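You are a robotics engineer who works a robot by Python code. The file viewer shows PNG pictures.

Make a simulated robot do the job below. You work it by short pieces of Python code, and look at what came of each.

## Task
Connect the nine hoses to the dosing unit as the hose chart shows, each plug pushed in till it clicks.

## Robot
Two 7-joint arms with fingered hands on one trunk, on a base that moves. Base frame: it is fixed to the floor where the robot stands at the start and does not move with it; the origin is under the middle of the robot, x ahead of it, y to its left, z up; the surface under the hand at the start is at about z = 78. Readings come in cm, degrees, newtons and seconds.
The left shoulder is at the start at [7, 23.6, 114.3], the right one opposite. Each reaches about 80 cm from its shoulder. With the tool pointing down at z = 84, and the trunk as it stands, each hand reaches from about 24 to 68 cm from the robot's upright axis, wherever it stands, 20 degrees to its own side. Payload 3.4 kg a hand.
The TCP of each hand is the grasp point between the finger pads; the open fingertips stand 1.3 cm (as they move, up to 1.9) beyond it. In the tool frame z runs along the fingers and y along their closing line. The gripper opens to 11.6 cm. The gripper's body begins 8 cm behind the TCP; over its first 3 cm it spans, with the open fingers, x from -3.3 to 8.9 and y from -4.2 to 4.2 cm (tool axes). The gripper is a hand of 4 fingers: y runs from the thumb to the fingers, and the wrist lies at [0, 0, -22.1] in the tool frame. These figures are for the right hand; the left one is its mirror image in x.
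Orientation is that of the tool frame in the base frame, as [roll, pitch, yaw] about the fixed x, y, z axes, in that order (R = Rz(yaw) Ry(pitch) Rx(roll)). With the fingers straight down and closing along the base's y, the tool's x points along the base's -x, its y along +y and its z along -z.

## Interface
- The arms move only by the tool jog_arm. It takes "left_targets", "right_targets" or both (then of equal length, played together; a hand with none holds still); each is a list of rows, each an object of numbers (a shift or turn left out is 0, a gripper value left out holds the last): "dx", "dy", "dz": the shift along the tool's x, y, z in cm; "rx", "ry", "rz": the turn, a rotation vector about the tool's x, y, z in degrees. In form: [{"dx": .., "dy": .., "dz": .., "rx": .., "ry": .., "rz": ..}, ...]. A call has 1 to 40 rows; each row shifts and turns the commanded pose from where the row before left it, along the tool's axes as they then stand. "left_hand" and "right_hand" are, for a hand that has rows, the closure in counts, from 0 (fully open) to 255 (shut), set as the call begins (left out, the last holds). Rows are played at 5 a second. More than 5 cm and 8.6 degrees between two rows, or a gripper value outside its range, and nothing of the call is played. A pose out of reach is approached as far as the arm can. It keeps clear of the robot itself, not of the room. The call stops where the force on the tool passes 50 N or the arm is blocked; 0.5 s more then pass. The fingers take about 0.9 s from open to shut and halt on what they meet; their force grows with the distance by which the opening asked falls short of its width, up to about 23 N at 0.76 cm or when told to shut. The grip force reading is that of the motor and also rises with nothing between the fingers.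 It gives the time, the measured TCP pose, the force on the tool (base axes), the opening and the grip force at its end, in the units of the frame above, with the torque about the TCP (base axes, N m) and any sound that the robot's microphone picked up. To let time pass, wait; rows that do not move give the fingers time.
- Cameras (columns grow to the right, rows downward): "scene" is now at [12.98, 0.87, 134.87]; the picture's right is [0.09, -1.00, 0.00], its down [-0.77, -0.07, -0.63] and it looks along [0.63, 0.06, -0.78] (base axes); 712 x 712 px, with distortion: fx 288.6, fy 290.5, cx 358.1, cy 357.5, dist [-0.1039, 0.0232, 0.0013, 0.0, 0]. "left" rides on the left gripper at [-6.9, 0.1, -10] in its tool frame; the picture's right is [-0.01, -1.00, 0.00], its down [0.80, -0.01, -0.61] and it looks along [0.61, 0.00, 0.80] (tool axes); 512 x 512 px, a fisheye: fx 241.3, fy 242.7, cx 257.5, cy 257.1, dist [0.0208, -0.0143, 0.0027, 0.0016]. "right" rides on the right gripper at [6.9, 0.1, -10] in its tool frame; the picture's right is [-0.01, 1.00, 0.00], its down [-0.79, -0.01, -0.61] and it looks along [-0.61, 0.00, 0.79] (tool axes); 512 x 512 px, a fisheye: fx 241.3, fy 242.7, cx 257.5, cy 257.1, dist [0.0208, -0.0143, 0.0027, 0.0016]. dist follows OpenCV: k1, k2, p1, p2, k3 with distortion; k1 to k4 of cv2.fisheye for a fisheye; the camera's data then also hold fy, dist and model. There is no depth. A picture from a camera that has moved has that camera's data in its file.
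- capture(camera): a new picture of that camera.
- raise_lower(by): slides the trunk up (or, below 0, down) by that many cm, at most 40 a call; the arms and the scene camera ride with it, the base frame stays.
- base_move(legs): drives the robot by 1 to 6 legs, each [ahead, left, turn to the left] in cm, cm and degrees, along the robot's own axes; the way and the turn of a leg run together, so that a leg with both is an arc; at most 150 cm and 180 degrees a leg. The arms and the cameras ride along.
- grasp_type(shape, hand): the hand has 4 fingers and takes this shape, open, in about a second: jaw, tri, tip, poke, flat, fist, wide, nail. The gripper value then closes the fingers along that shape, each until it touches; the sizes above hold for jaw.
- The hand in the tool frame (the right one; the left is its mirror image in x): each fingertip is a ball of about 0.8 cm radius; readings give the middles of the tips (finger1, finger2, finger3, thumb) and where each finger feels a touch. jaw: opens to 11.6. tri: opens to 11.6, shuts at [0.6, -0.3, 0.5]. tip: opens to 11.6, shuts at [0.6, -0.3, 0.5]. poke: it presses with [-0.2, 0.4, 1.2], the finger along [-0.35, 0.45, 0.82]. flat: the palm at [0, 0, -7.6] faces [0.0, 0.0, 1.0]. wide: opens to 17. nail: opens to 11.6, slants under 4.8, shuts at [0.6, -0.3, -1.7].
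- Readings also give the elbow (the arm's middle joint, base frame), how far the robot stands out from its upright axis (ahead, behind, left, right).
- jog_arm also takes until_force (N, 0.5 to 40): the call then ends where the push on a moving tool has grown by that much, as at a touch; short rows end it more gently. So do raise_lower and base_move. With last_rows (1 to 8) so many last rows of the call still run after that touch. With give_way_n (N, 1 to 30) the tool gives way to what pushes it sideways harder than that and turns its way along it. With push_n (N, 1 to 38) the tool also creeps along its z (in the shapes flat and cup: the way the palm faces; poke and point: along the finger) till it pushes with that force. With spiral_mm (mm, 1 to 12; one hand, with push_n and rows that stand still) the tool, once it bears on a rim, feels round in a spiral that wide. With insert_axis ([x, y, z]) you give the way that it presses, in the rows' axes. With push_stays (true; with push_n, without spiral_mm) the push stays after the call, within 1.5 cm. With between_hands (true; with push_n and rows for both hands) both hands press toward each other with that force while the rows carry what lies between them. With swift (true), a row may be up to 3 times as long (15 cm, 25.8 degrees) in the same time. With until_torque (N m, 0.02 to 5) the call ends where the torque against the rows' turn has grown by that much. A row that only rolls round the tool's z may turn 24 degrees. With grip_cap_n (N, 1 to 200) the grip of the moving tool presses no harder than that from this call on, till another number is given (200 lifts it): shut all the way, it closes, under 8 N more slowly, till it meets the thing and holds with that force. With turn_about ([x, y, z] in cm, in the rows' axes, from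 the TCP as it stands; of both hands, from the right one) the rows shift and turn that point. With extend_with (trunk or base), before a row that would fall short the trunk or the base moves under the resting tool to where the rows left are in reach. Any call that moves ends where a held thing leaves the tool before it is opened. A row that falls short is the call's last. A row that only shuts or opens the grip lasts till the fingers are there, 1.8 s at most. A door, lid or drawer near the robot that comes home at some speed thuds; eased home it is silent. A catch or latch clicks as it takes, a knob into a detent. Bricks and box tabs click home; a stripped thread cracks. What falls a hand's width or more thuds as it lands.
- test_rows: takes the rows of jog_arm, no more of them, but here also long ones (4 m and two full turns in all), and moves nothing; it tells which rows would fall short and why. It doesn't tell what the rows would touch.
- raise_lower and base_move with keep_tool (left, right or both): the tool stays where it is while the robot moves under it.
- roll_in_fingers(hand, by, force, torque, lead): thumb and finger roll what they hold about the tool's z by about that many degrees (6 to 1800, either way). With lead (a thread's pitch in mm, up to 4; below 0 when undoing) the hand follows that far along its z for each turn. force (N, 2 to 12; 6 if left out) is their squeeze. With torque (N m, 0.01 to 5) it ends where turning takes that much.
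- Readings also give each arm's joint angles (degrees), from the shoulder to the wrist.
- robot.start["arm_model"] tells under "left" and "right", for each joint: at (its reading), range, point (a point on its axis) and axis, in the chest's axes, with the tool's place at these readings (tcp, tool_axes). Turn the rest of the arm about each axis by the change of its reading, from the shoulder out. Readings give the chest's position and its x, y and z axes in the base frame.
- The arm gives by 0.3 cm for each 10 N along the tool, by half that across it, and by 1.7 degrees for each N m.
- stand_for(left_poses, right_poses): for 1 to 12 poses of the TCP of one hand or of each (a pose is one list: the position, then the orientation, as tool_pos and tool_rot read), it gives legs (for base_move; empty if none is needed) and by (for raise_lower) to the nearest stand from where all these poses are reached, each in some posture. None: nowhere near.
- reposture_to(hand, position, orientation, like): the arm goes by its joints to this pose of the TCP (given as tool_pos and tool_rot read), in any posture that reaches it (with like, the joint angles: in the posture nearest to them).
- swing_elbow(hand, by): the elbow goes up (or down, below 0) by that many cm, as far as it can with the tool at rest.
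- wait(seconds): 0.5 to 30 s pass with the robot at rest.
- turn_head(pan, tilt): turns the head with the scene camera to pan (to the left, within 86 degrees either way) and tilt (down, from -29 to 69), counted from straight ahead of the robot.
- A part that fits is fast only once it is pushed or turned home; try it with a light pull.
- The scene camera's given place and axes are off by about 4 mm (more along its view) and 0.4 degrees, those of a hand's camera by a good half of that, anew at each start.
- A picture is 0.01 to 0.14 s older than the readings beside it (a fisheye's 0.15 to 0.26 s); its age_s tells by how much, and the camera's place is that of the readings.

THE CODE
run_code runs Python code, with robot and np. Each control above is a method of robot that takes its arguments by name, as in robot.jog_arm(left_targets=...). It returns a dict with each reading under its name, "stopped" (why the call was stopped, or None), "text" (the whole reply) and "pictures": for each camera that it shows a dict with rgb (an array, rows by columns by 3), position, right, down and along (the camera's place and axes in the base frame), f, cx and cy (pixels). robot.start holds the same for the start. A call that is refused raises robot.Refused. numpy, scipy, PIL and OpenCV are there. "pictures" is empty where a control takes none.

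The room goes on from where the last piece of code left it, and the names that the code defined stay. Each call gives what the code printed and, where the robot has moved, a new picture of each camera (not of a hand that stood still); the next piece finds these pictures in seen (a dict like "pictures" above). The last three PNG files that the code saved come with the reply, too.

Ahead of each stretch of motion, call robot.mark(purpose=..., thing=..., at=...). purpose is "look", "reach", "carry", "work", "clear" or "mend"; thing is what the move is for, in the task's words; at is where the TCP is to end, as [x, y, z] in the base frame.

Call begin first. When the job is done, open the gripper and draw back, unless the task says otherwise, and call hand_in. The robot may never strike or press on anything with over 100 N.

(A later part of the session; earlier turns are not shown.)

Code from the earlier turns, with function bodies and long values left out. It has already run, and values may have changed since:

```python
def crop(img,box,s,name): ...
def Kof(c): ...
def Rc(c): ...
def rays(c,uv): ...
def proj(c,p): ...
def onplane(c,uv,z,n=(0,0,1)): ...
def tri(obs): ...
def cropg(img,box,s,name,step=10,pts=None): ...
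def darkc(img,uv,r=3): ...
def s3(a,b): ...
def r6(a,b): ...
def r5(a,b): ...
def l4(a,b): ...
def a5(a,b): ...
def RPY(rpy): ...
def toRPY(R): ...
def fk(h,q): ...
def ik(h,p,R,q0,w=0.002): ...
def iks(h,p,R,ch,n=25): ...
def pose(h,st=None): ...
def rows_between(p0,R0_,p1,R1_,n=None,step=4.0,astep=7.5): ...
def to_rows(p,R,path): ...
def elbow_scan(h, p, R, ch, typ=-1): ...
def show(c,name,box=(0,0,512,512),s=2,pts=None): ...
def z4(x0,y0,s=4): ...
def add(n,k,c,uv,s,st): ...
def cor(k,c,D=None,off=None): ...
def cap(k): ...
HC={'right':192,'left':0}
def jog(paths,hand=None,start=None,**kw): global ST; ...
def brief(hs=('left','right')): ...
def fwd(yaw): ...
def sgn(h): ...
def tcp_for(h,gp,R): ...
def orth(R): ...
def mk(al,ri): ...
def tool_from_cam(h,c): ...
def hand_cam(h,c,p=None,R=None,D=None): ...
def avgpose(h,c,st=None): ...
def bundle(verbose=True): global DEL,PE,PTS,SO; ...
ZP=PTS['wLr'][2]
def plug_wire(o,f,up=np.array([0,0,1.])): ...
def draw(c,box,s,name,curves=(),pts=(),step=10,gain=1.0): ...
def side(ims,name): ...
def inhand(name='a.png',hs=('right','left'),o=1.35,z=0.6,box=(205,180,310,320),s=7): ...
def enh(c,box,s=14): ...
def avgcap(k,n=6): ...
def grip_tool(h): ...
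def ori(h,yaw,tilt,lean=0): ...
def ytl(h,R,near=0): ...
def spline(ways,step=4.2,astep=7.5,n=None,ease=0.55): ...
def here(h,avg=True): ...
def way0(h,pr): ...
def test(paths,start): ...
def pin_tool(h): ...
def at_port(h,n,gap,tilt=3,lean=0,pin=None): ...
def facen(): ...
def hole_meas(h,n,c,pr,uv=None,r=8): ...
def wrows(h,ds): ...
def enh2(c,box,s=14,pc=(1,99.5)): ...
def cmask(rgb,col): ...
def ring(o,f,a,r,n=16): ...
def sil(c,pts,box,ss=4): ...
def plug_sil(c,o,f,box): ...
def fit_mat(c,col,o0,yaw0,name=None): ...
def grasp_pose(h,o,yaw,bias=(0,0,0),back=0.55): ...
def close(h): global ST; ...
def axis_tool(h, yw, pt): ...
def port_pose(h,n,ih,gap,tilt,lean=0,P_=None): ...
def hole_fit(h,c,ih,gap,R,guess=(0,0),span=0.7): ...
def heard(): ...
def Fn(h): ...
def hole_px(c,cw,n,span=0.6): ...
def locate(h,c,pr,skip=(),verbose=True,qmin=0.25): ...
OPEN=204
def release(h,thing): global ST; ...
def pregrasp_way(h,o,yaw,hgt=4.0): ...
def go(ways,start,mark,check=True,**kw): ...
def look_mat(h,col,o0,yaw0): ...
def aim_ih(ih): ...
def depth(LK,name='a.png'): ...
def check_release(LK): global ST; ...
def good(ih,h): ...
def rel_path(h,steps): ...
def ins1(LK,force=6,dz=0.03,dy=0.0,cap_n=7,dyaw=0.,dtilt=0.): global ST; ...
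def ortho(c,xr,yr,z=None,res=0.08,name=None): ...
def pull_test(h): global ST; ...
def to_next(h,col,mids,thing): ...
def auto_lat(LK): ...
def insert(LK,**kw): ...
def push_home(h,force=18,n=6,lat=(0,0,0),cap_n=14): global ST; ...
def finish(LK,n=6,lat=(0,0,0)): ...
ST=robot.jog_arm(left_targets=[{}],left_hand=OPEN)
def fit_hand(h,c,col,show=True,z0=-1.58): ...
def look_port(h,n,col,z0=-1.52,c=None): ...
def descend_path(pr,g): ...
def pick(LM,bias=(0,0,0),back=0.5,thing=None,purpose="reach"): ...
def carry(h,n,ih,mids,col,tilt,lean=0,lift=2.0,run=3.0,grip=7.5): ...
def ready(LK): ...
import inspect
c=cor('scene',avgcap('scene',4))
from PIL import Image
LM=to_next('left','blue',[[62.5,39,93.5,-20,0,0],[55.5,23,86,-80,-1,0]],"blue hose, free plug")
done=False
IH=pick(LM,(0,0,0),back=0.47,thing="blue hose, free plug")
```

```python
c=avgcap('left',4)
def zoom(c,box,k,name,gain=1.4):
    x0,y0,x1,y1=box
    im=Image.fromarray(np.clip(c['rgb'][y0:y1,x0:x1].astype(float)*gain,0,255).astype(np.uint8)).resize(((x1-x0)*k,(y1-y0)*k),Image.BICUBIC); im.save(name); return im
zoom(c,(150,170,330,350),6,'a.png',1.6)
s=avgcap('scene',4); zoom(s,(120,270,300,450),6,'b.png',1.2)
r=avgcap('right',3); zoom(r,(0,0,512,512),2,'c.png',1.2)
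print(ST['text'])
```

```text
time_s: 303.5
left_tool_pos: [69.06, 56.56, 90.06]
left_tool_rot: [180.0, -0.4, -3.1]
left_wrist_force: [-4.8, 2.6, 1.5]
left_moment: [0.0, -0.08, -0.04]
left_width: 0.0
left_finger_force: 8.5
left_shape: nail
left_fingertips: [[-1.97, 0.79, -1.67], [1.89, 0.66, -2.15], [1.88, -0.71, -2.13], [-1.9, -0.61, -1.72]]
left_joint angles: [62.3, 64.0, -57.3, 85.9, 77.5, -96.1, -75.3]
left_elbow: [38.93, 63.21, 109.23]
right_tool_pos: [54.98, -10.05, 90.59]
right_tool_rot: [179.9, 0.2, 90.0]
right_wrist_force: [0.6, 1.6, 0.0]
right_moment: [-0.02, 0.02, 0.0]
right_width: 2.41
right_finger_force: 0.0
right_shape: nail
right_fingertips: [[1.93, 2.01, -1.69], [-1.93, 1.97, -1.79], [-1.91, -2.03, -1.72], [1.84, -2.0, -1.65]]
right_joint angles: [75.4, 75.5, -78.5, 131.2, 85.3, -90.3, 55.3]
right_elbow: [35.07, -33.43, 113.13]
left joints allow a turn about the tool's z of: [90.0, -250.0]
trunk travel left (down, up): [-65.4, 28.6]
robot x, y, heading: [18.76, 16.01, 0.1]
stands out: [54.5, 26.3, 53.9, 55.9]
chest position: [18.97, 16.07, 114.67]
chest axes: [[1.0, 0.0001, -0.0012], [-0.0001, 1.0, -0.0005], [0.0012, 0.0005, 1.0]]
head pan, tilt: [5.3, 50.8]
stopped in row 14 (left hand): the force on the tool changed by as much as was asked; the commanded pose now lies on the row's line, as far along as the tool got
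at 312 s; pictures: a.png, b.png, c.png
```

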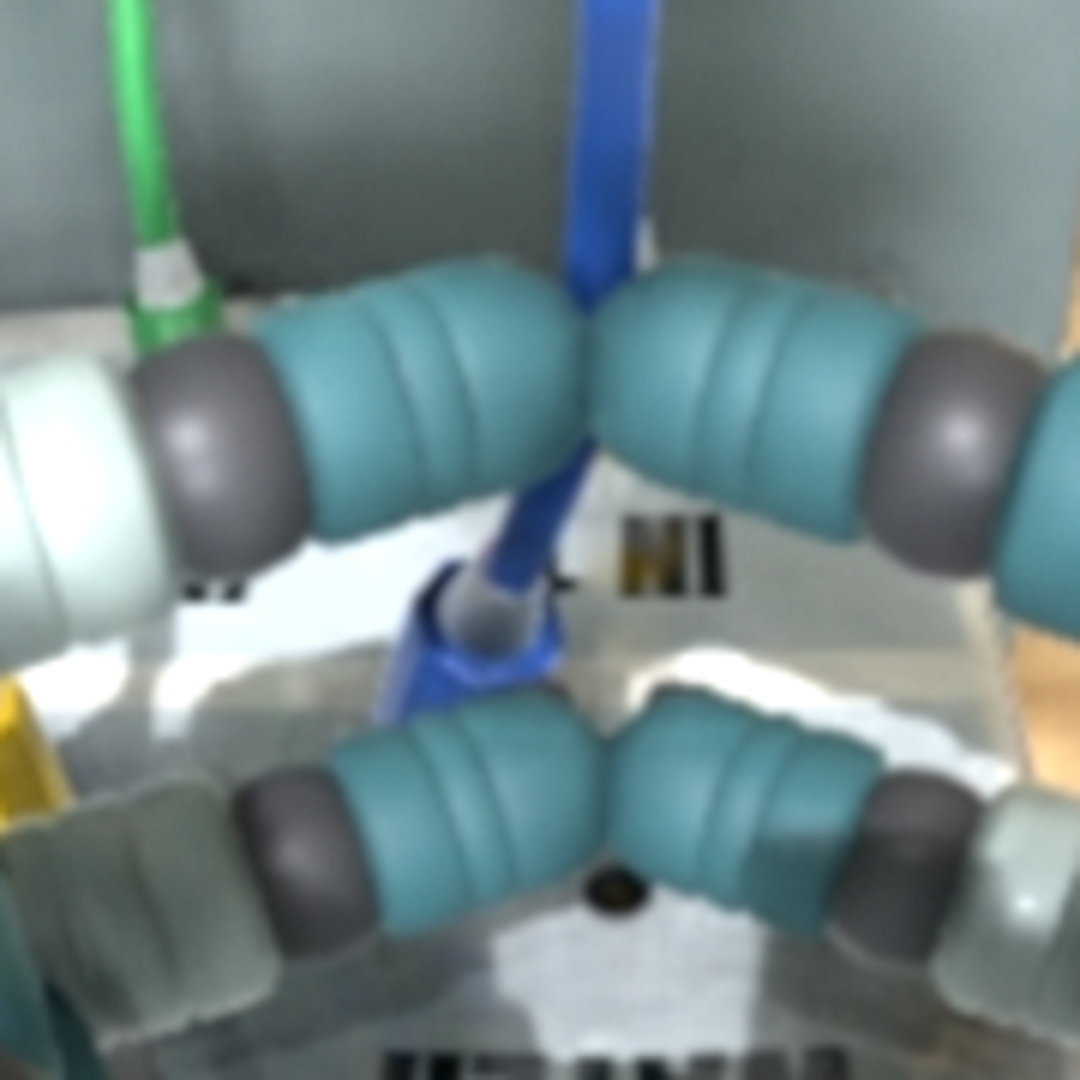

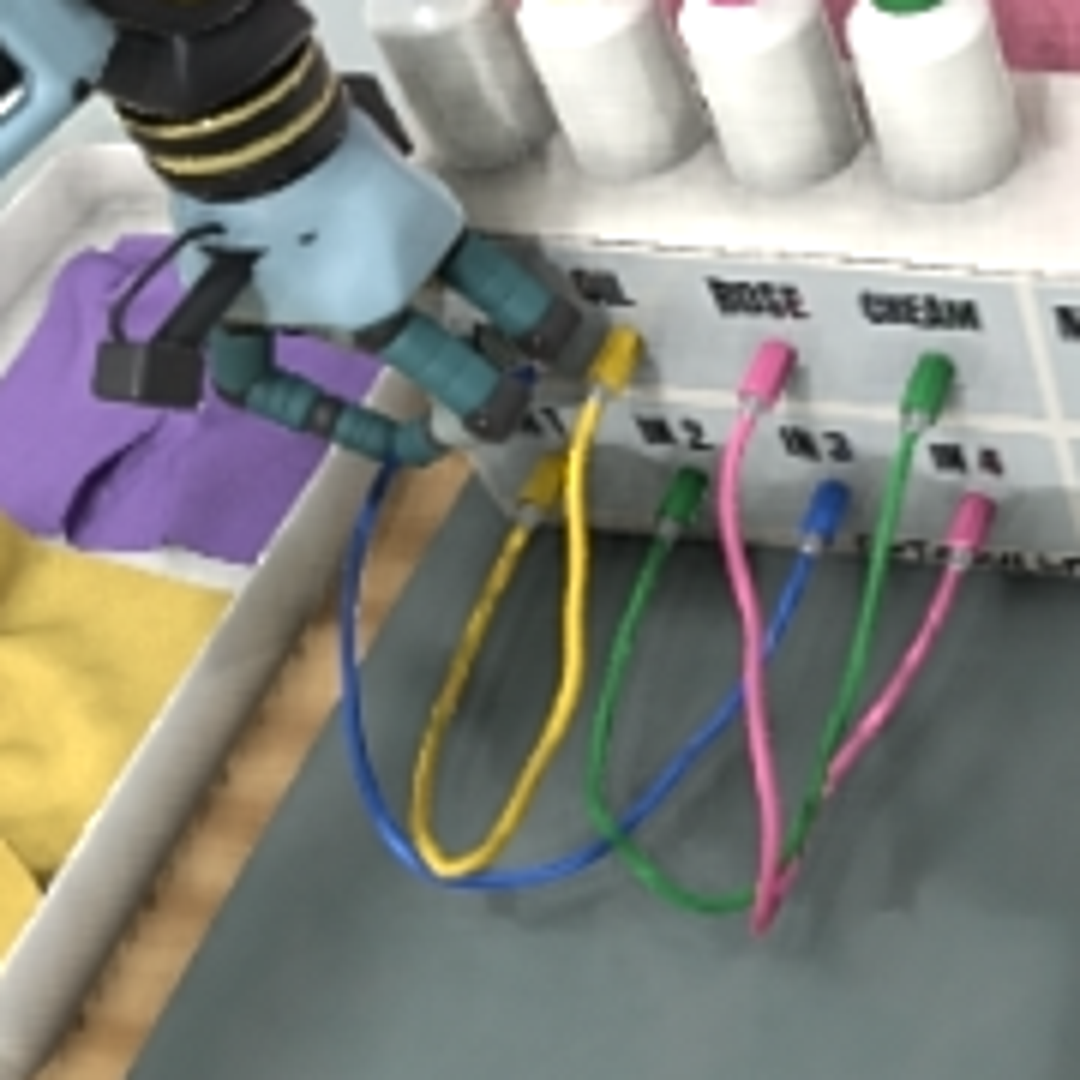

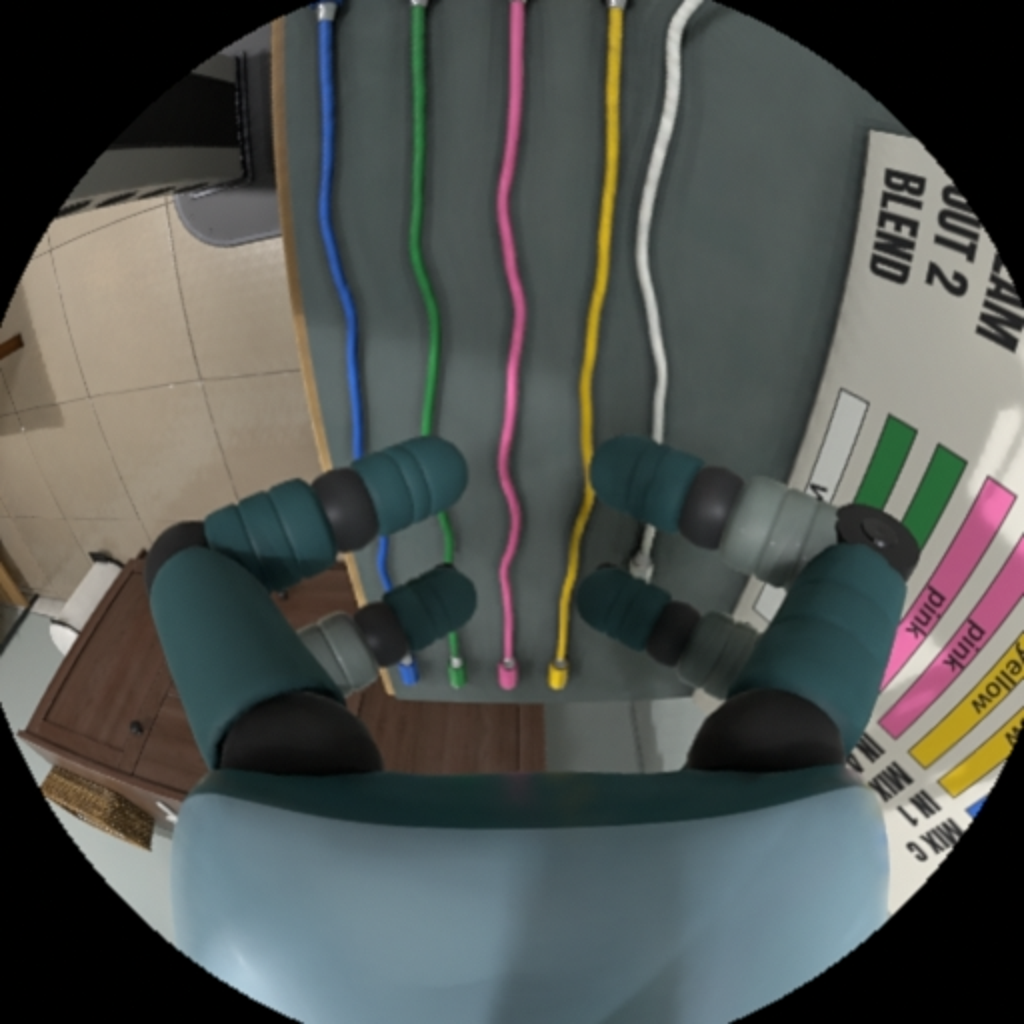

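```python
start={'left':here('left')}; l0=way0('left',start['left'])
go({'left':[l0,[65.3,56.7,90.3,-3,0,0],[57,52.5,89,-25,0,0],[51.5,45,84,-58,-1,0],[50.5,41.5,80.3,-68,-1,0]]},start,dict(purpose="mend",thing="blue hose, free plug",at=[50.5,41.5,80.3]))
```

```text
t 320.1 stopped: None | base [18.77, 16.0, 0.1]
  left [50.55, 41.66, 80.31] [-180.0, 1.2, -68.1] F [-0.5, -0.5, -0.5]  M [0.02, 0.01, 0.01] w 0.0 g 8.1 
    tips [[-1.97, 0.79, -1.67], [1.89, 0.66, -2.15], [1.88, -0.71, -2.13], [-1.9, -0.61, -1.72]] q [41.2, 75.2, -66.6, 134.9, 64.3, -82.4, -98.9]
at 320 s; pictures: scene, left
```

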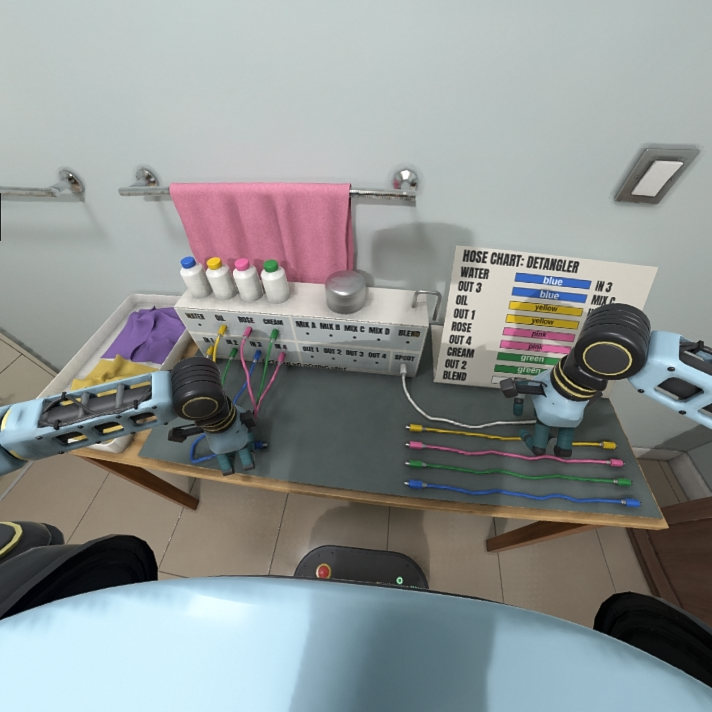

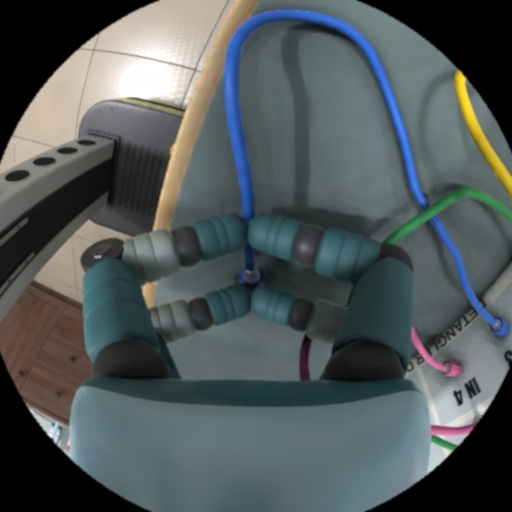

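```python
ST=robot.jog_arm(left_targets=[dict(dz=0.35),dict(dz=0.3)],until_force=2)
ST=robot.jog_arm(left_targets=[{},{}],left_hand=OPEN); HC['left']=OPEN
brief(('left',))
p,R=pose('left'); LM=look_mat('left','blue',p+R@np.array([1.4,0,-0.5]),-68)
```

```text
t 322.4 stopped: None | base [18.77, 16.0, 0.1]
  left [50.45, 41.64, 79.62] [-180.0, 1.2, -68.1] F [-0.9, -0.6, 0.0] [-0.24, 0.35, 0.94] M [0.01, -0.01, 0.02] w 2.28 g 0.1 
    tips [[-1.84, 1.98, -1.71], [1.86, 1.87, -1.66], [1.85, -2.0, -1.71], [-1.9, -1.98, -1.65]] q [40.7, 74.8, -67.1, 134.1, 63.4, -81.7, -99.1]
plug [51.01 40.38 80.09] -46.5 score -2.01 vs expected [0.03 0.05]
at 322 s; pictures: scene, left, a.png
```

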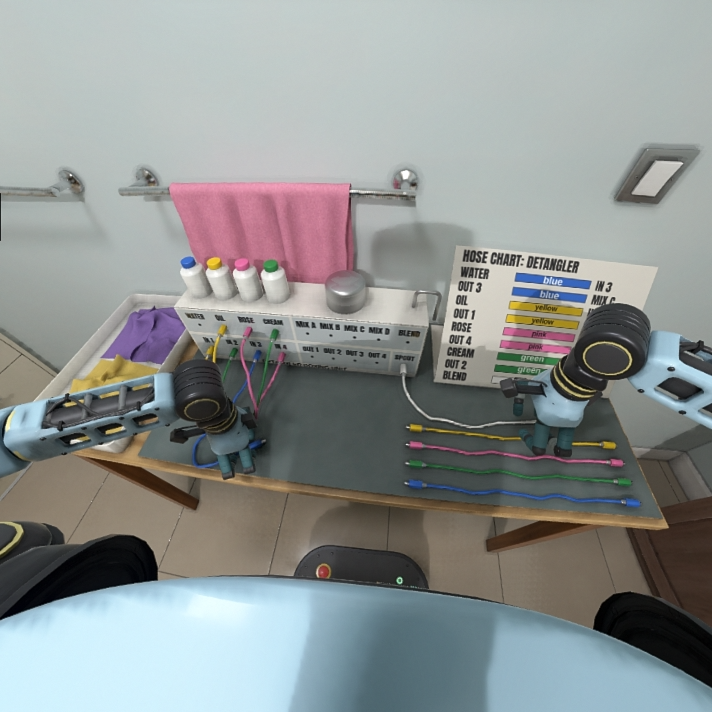

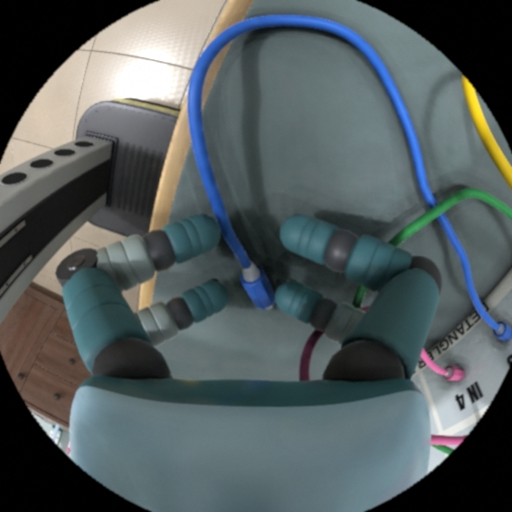

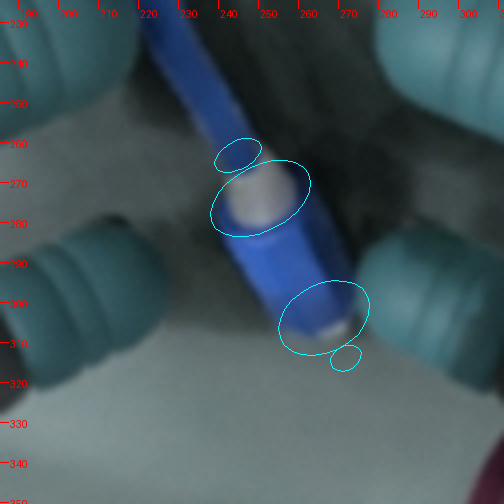

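```python
c=avgcap('left',4); zoom(c,(170,190,330,350),6,'a.png',1.5)
s=cor('scene',avgcap('scene',4)); draw(s,(170,390,300,500),8,'b.png')
r=avgcap('right',3); zoom(r,(100,0,400,120),4,'c.png',1.3)
```

```text
at 322 s; pictures: a.png, b.png, c.png
```

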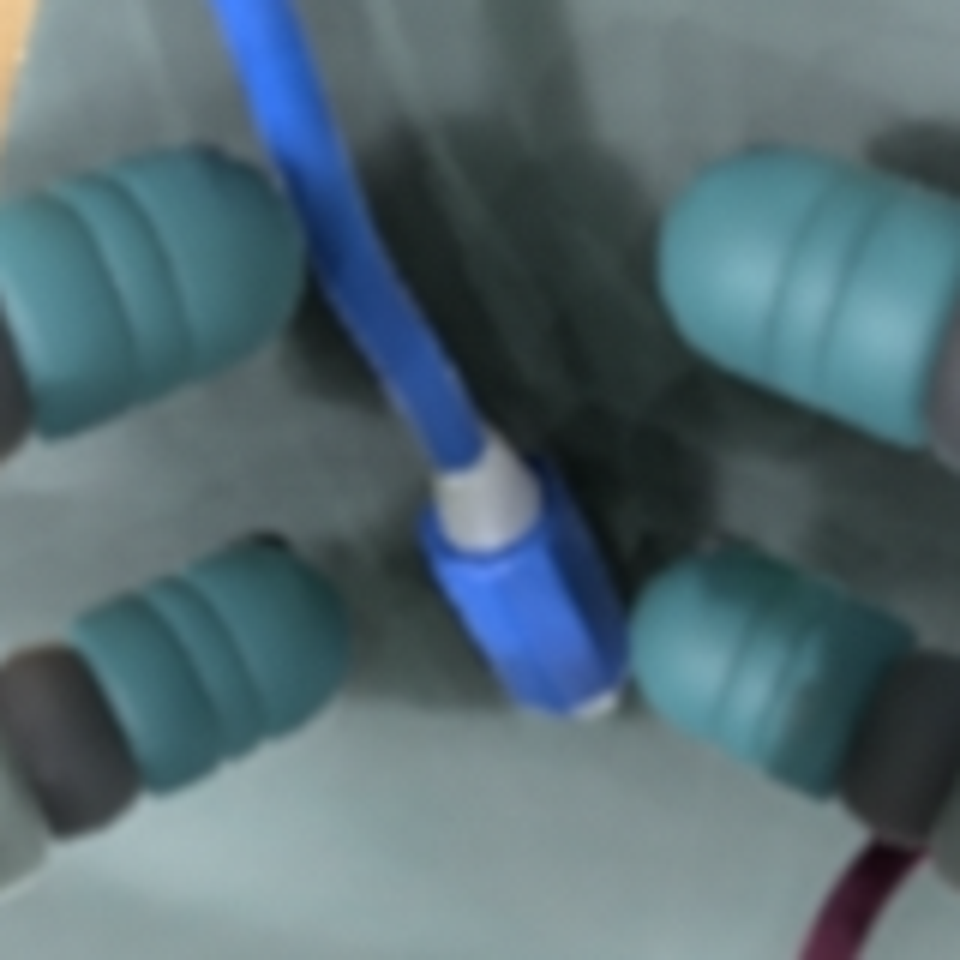

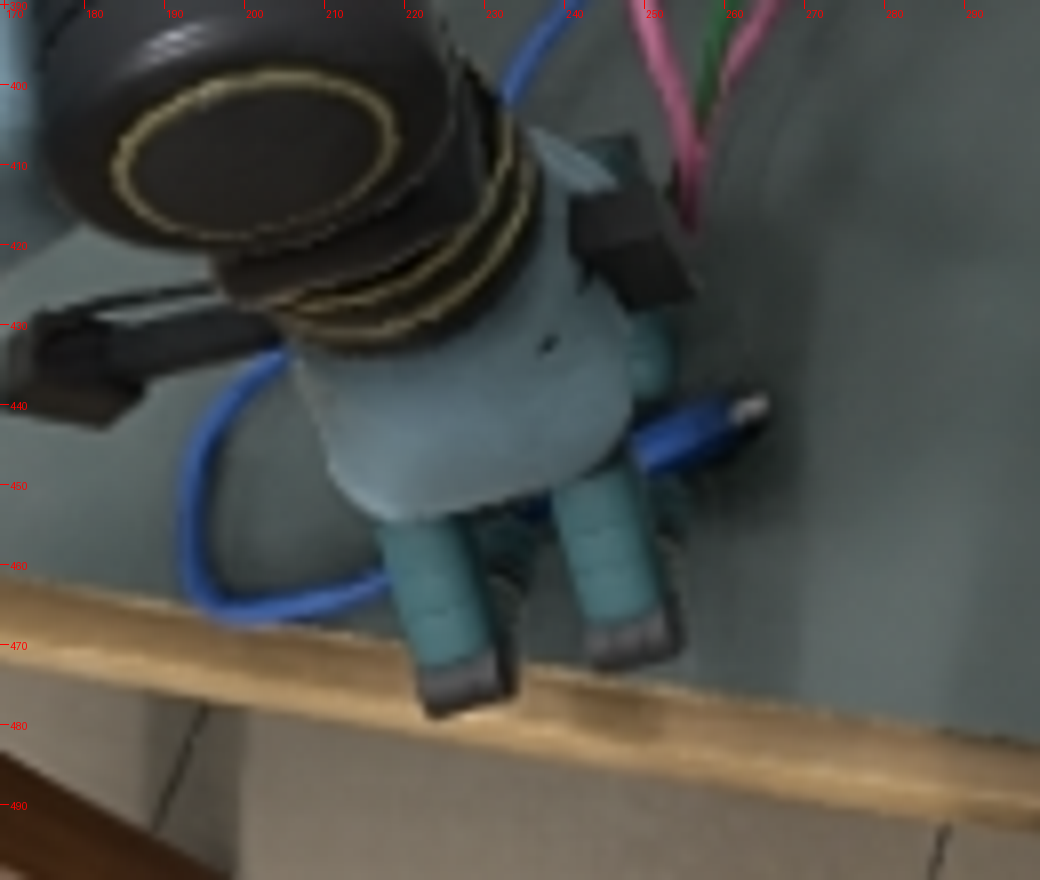

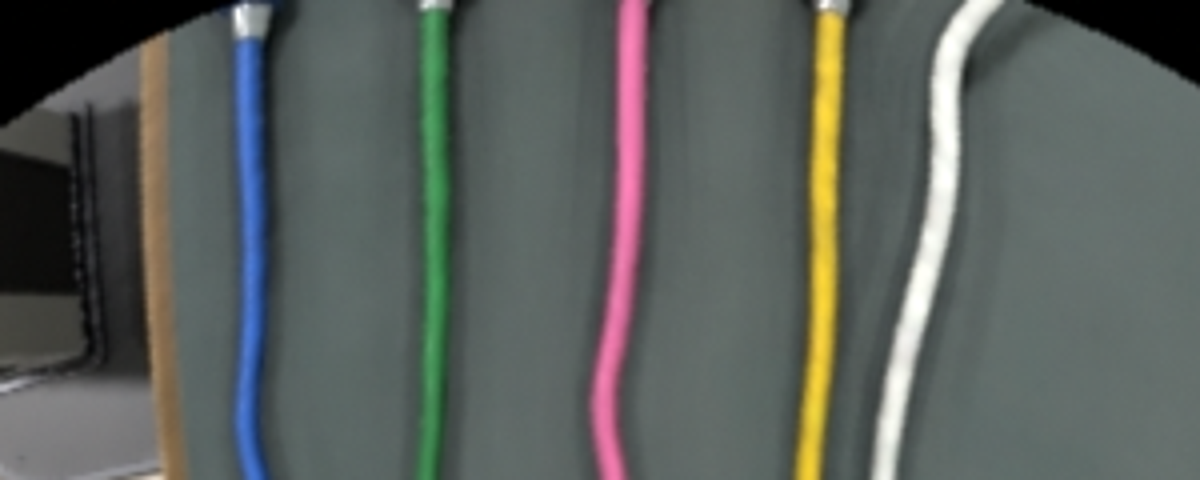

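```python
g=grasp_pose('left',LM['o'],-41,back=0.5)
robot.mark(purpose="mend",thing="blue hose, free plug",at=g[0].round(1).tolist())
jog({'left':rows_between(*LM['pr'],g[0]+[0,0,1.45],g[1],n=4)},start={'left':LM['pr']}); brief(('left',))
LM=look_mat('left','blue',LM['o'],-42)
c=avgcap('left',3); zoom(c,(170,190,330,350),6,'b.png',1.5)
```

```text
t 323.8 stopped: None | base [18.77, 16.01, 0.1]
  left [49.91, 41.28, 80.0] [179.9, 1.0, -40.9] F [0.2, 0.1, -0.8]  M [-0.02, -0.04, -0.02] w 2.25 g 0.1 
    tips [[-1.84, 1.98, -1.71], [1.86, 1.87, -1.66], [1.85, -2.0, -1.71], [-1.9, -1.98, -1.65]] q [38.7, 75.0, -64.9, 135.3, 64.0, -82.3, -71.5]
plug [50.34 40.2  80.09] -41.4 score -2.2 vs expected [-0.67 -0.18]
at 324 s; pictures: scene, left, a.png, b.png
```

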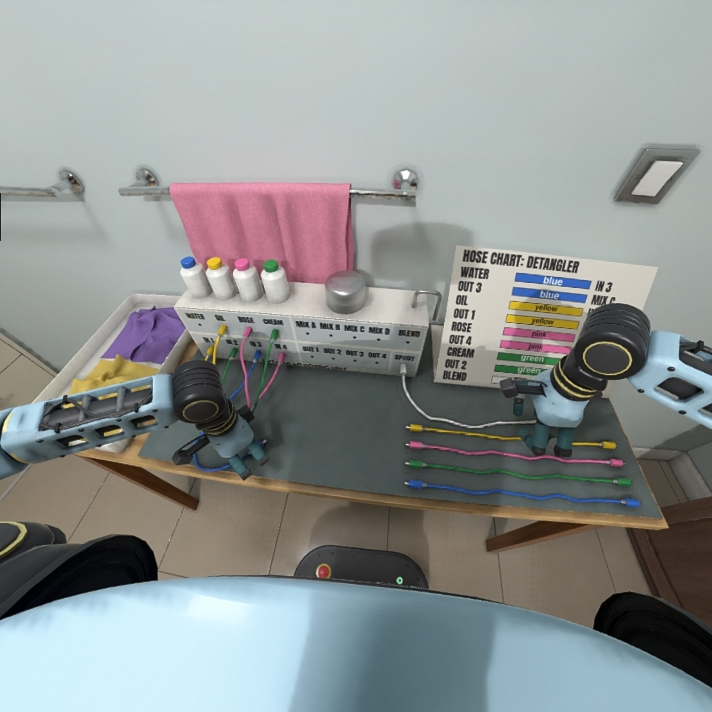

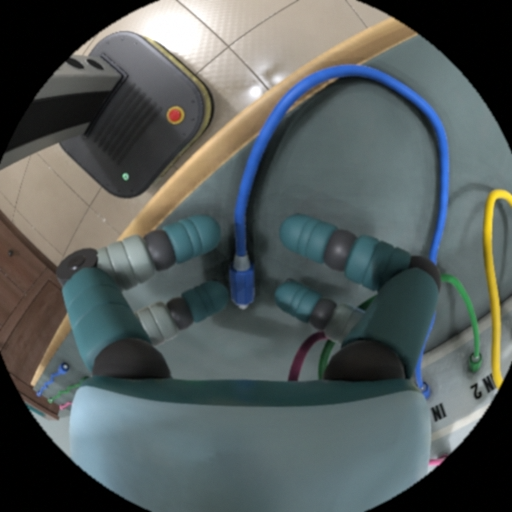

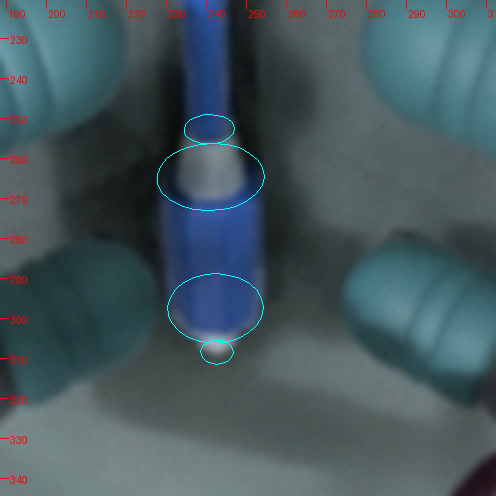

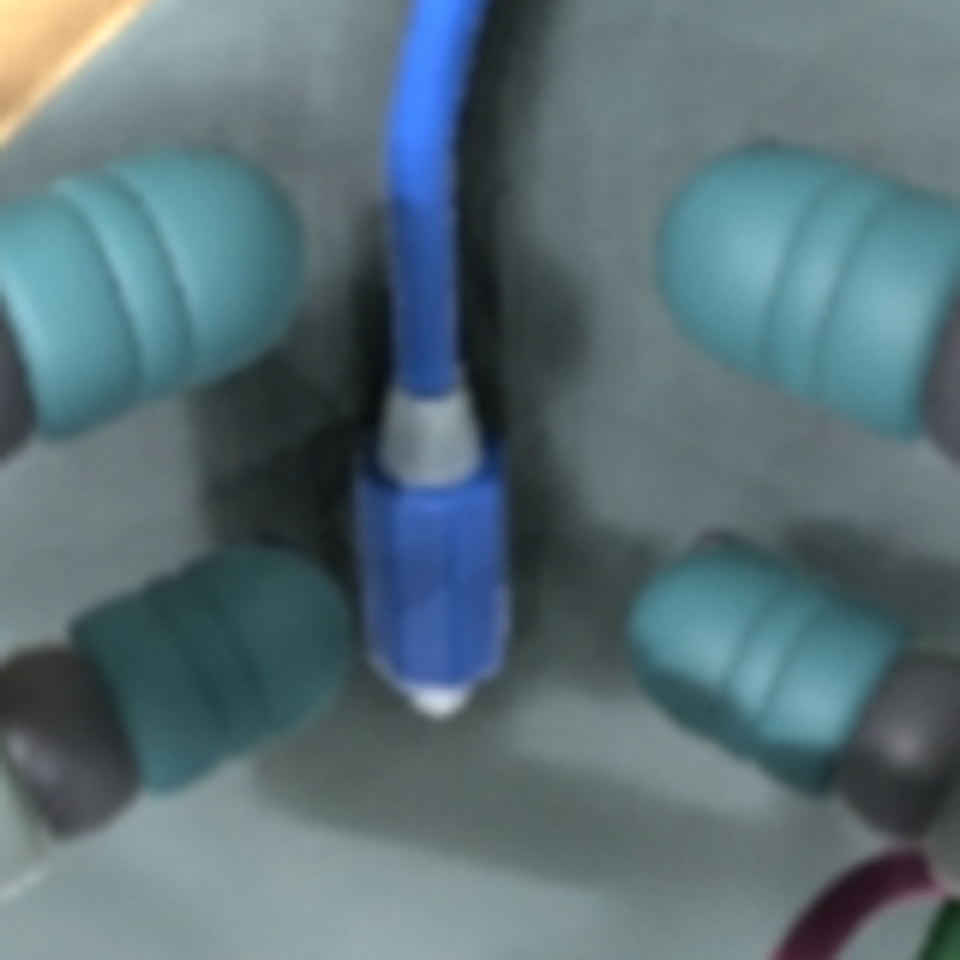

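```python
src=inspect.getsource(fit_hand)
src=src.replace("def fit_hand(h,c,col,show=True,z0=-1.58):","def fit_hand(h,c,col,show=True,z0=-1.58,ref=None):")
src=src.replace("+((v[2]-z0)/.05)**2/2+((v[4]-.05)/.2)**2/2","+prior(v)")
src=src.replace("    def cost(v):","""    def prior(v):
        if ref is None: return ((v[2]-z0)/.05)**2/2+((v[4]-.05)/.2)**2/2
        return ((v[0]-ref['back'])/.03)**2/2+((v[2]-ref['z']-.05)/.15)**2/2+((v[4]-ref['pitch']/10+0.8*(v[2]-ref['z']))/.2)**2/2
    def cost(v):""")
src=src.replace("v0=np.array([.6,ymid,z0,yw,0.05])","v0=np.array([ref['back'] if ref else .6,ymid,z0,yw,0.05])")
FH_SRC=src; exec(src)
src=inspect.getsource(look_port).replace("z0=-1.52,c=None):","z0=-1.52,c=None,ref=None):").replace("show=False,z0=z0)","show=False,z0=z0,ref=ref)"); LP_SRC=src; exec(src)
src=inspect.getsource(carry).replace("grip=7.5","grip=5").replace("return look_port(h,n,col)","return look_port(h,n,col,ref=ih)"); CA_SRC=src; exec(src)
def ready(LK):
    ok=LK is not None and LK['q']>3.3 and np.linalg.norm(LK['lat'])<0.55 and 0.8<LK['gap']<2.0 and abs(LK['ih']['yaw'])<8 and abs(LK['ih']['pitch'])<4.5 and 0.3<LK['ih']['back']<1.0
    if not ok: print('NOT READY')
    return ok
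done=False
IH=pick(LM,(0,0,0),back=0.42,thing="blue hose, free plug",purpose="mend")
if good(IH,'left'):
    LK=carry('left','WATER',IH,[[52,45,85.5,-31,0,0],[57.5,52.5,90.5,-12,0,0]],'blue',0.2,run=2.8)
    if ready(LK): done=insert(LK,dz=0.05,cap_n=7)
print(done)
```

```text
t 325.9 stopped: stopped in row 7 (left hand): the force on the tool changed by as much as was asked; the commanded pose now lies on the row's line, as far along as the tool got | base [18.77, 16.01, 0.1]
  left [49.22, 41.13, 78.52] [180.0, 1.1, -41.5] F [0.3, -0.4, 1.6]  M [-0.02, 0.0, 0.04] w 2.35 g 0.0 
    tips [[-1.84, 1.98, -1.71], [1.86, 1.91, -1.74], [1.86, -1.9, -1.64], [-1.93, -1.83, -1.8]] q [36.7, 74.8, -66.5, 134.9, 61.0, -80.2, -71.5]
  >> left_touch: [-, -, [2.23, -1.65, -0.75], -]
  >> stopped in row 7 (left hand): the force on the tool changed by as much as was asked; the commanded pose now lies on the row's line, as far along as the tool got
t 328.0 stopped: None | base [18.77, 16.01, 0.1]
  left [49.22, 41.11, 78.5] [180.0, 1.1, -41.5] F [0.3, 0.5, 2.8] [0.21, 0.3, 1.8] M [-0.02, -0.04, -0.03] w 0.22 g 4.8 
    tips [[-1.87, 0.65, -1.8], [1.9, 1.16, -1.78], [1.89, -1.3, -1.73], [-1.92, -0.8, -1.69]] q [36.7, 74.7, -66.5, 134.8, 61.0, -80.2, -71.5]
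  >> left_touch: [-, [1.84, 0.58, -1.63], [1.86, -0.7, -1.49], -]
in hand: back 0.54 y -0.08 z -1.59 yaw 2.6 pitch 1.9 pin [ 4.98  0.06 -1.69]
t 331.1 stopped: None | base [18.77, 16.0, 0.1]
  left [66.65, 56.43, 89.9] [179.8, -0.1, 1.2] F [-0.6, -0.3, -0.3]  M [0.01, -0.04, 0.0] w 0.19 g 4.8 
    tips [[-1.87, 0.65, -1.8], [1.9, 1.16, -1.78], [1.92, -1.31, -1.72], [-1.92, -0.8, -1.69]] q [54.8, 67.6, -50.2, 92.7, 77.6, -96.8, -69.0]
  >> left_touch: [-, [1.82, 0.61, -1.49], [1.8, -0.71, -1.58], -]
in hand: back 0.54 y -0.08 z -1.32 yaw 2.3 pitch -0.3 pin [ 4.98  0.04 -1.31]
landmarks [('WATER', array([250. , 342.1]), 0.29689544439315796)]
gap 1.28 offset (left,up) by map [-0.15  0.23] seen [0.02 0.28] q 5.3 plug heading 0.3 pitch -0.2
t 335.1 stopped: stopped in row 15 (left hand): the force on the tool changed by as much as was asked; the commanded pose now lies on the row's line, as far along as the tool got | base [18.77, 16.01, 0.1]
  left [68.68, 56.68, 90.46] [179.8, -0.2, 1.2] F [-4.6, 1.6, 1.2]  M [0.0, -0.05, 0.03] w 0.01 g 6.6 
    tips [[-1.87, 0.65, -1.8], [1.81, 0.66, -2.01], [1.98, -0.75, -2.01], [-1.92, -0.8, -1.69]] q [57.9, 62.9, -50.6, 86.3, 75.2, -98.7, -71.5]
  >> stopped in row 15 (left hand): the force on the tool changed by as much as was asked; the commanded pose now lies on the row's line, as far along as the tool got
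NO PLUG IN THE PINCH
landmarks []
Traceback (most recent call last):
  File "code101", line 20, in <module>
    if ready(LK): done=insert(LK,dz=0.05,cap_n=7)
                       ~~~~~~^^^^^^^^^^^^^^^^^^^^
  File "code81", line 6, in insert
    d=ins1(LK,**kw)
  File "code74", line 14, in ins1
    brief((h,)); return depth(LK)
                        ~~~~~^^^^
  File "code59", line 6, in depth
    d1=(pr[0]+pr[1]@ih['pin']-PTS[LK['n']]); dd=d1@facen(); lat=d1-dd*facen()
                    ~~^^^^^^^
TypeError: 'NoneType' object is not subscriptable
at 335 s; pictures: scene, left, b.png, c.png
```

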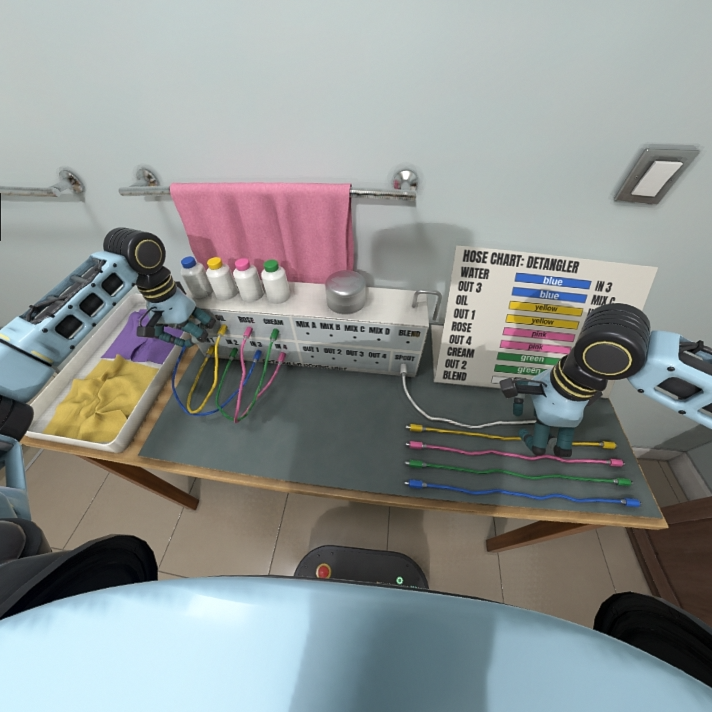

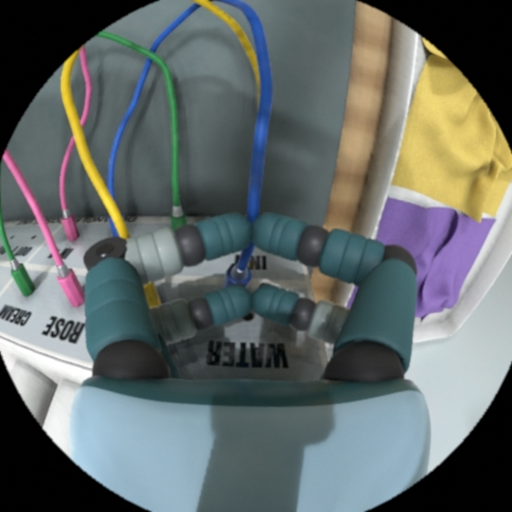

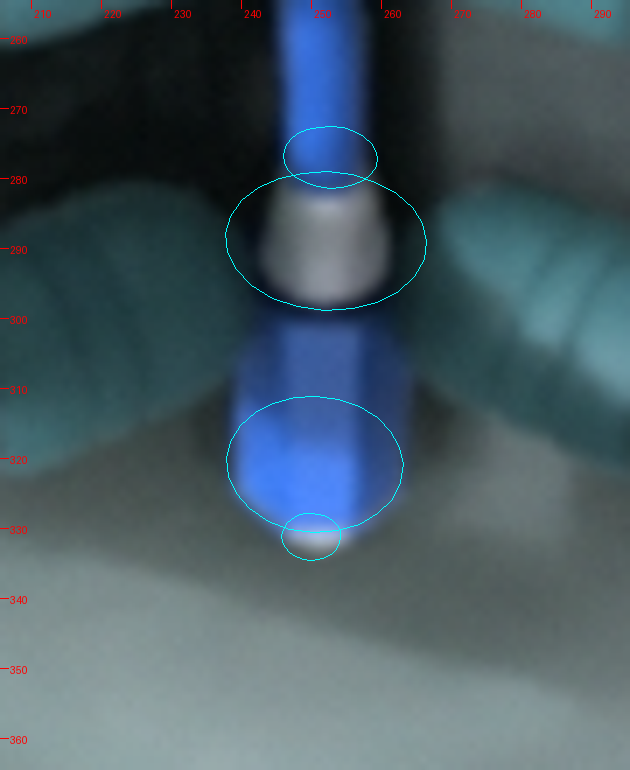

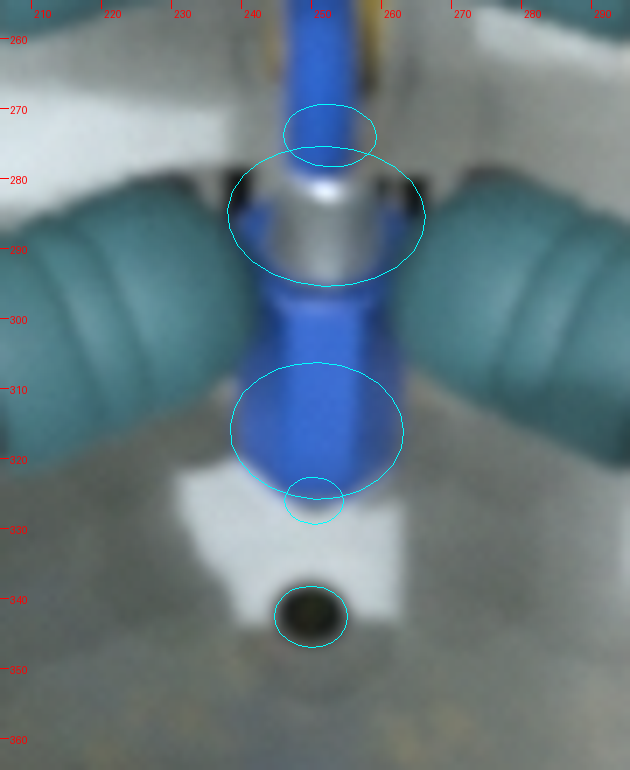

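```python
start={'left':here('left')}; l0=way0('left',start['left'])
go({'left':[l0,[65.0,56.6,90.5,0,0,0],[57,52,89,-18,0,0],[51.2,44.5,84,-38,-1,0],[49.9,40.6,80.0,-45,-1,0]]},start,dict(purpose="mend",thing="blue hose, free plug",at=[49.9,40.6,80.0]))
ST=robot.jog_arm(left_targets=[{},{}],left_hand=OPEN); HC['left']=OPEN
brief(('left',))
p,R=pose('left'); LM=look_mat('left','blue',p+R@np.array([1.4,0,-0.5]),-43)
c=avgcap('left',3); zoom(c,(170,190,330,350),6,'b.png',1.5)
```

```text
t 338.1 stopped: None | base [18.77, 16.01, 0.1]
  left [50.1, 40.49, 79.89] [-179.6, 1.0, -45.1] F [0.3, 0.8, 0.7]  M [0.0, 0.01, -0.02] w 0.01 g 7.2 
    tips [[-1.87, 0.65, -1.8], [1.81, 0.66, -2.01], [1.91, -0.7, -2.07], [-1.92, -0.8, -1.69]] q [34.6, 72.1, -60.7, 135.2, 61.9, -84.9, -74.7]
  >> left_touch: [-, -, [1.73, -0.16, -1.61], -]
t 339.4 stopped: None | base [18.77, 16.0, 0.1]
  left [50.11, 40.48, 79.87] [-179.6, 0.9, -45.1] F [-0.8, 0.2, 0.1] [-0.47, 0.3, 0.15] M [0.01, -0.04, -0.01] w 2.35 g 0.0 
    tips [[-1.86, 2.0, -1.7], [1.89, 1.89, -1.65], [1.93, -1.96, -1.72], [-1.93, -2.06, -1.8]] q [34.6, 72.1, -60.7, 135.3, 61.8, -84.9, -74.7]
plug [57.35 28.67 80.09] -0.3 score 0.0 vs expected [  6.24 -10.81]
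at 339 s; pictures: scene, left, a.png, b.png
```

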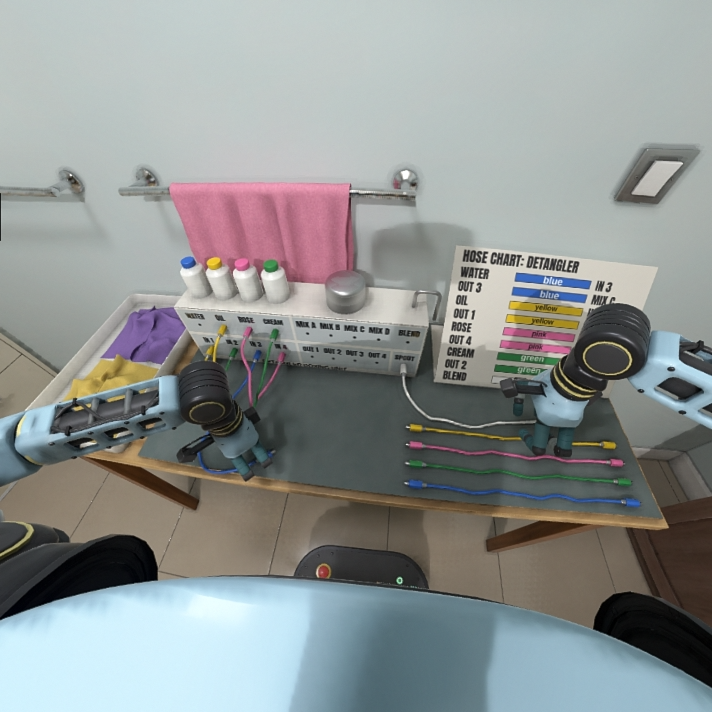

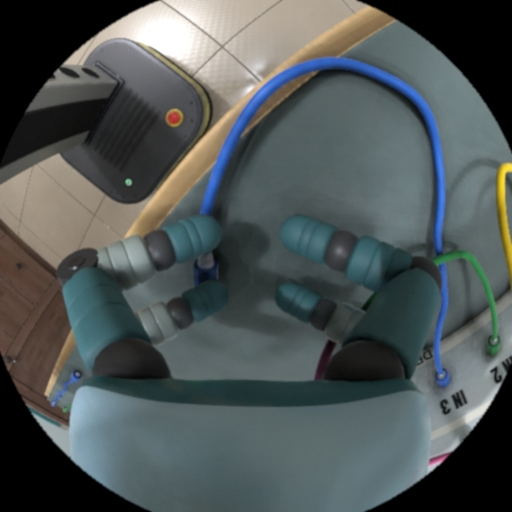

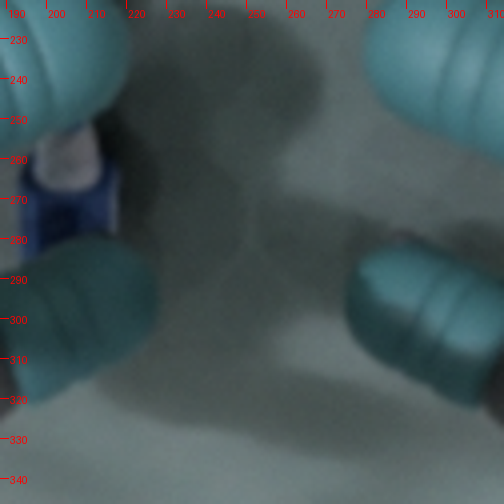

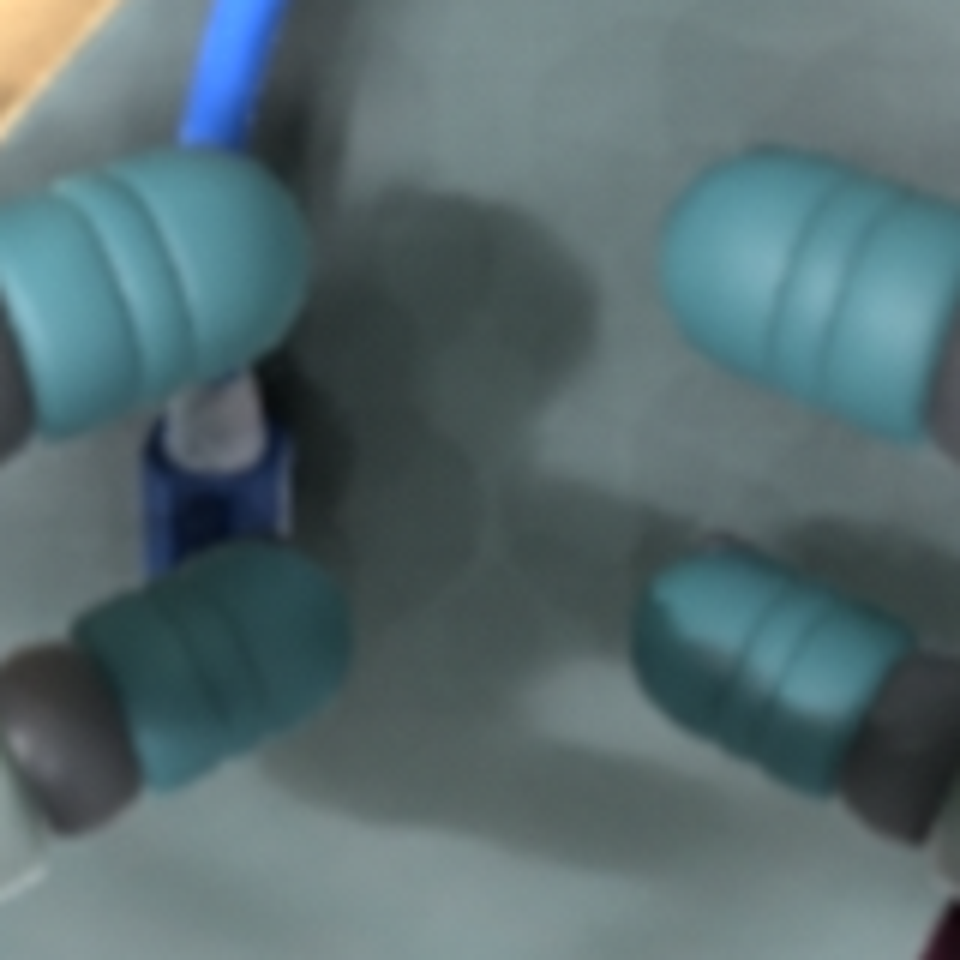

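```python
cw=hand_cam('left',c,*LM['pr']); o=onplane(cw,[[205.5,263]],ZP); o=np.array(o).reshape(-1)[:3]; print(o)
start={'left':LM['pr']}; l0=way0('left',LM['pr']); end=pregrasp_way('left',o,-47,hgt=2.4)
go({'left':[l0,[l0[0],l0[1],l0[2]+1.0]+l0[3:],end]},start,dict(purpose="mend",thing="blue hose, free plug",at=[float(a) for a in np.round(end[:3],1)]))
LM=look_mat('left','blue',o,-47)
```

```text
[49.02 38.16 80.09]
t 340.3 stopped: None | base [18.77, 16.0, 0.1]
  left [48.05, 39.28, 80.87] [179.8, 0.8, -46.8] F [-0.4, 0.0, -0.8]  M [0.02, -0.02, 0.0] w 2.35 g 0.0 
    tips [[-1.86, 2.0, -1.7], [1.91, 1.99, -1.71], [1.93, -1.96, -1.72], [-1.93, -2.06, -1.8]] q [34.2, 73.1, -60.7, 140.1, 62.1, -85.9, -72.7]
plug [48.69 37.98 80.09] -52.5 score -2.13 vs expected [-0.33 -0.18]
at 340 s; pictures: scene, left, a.png
```

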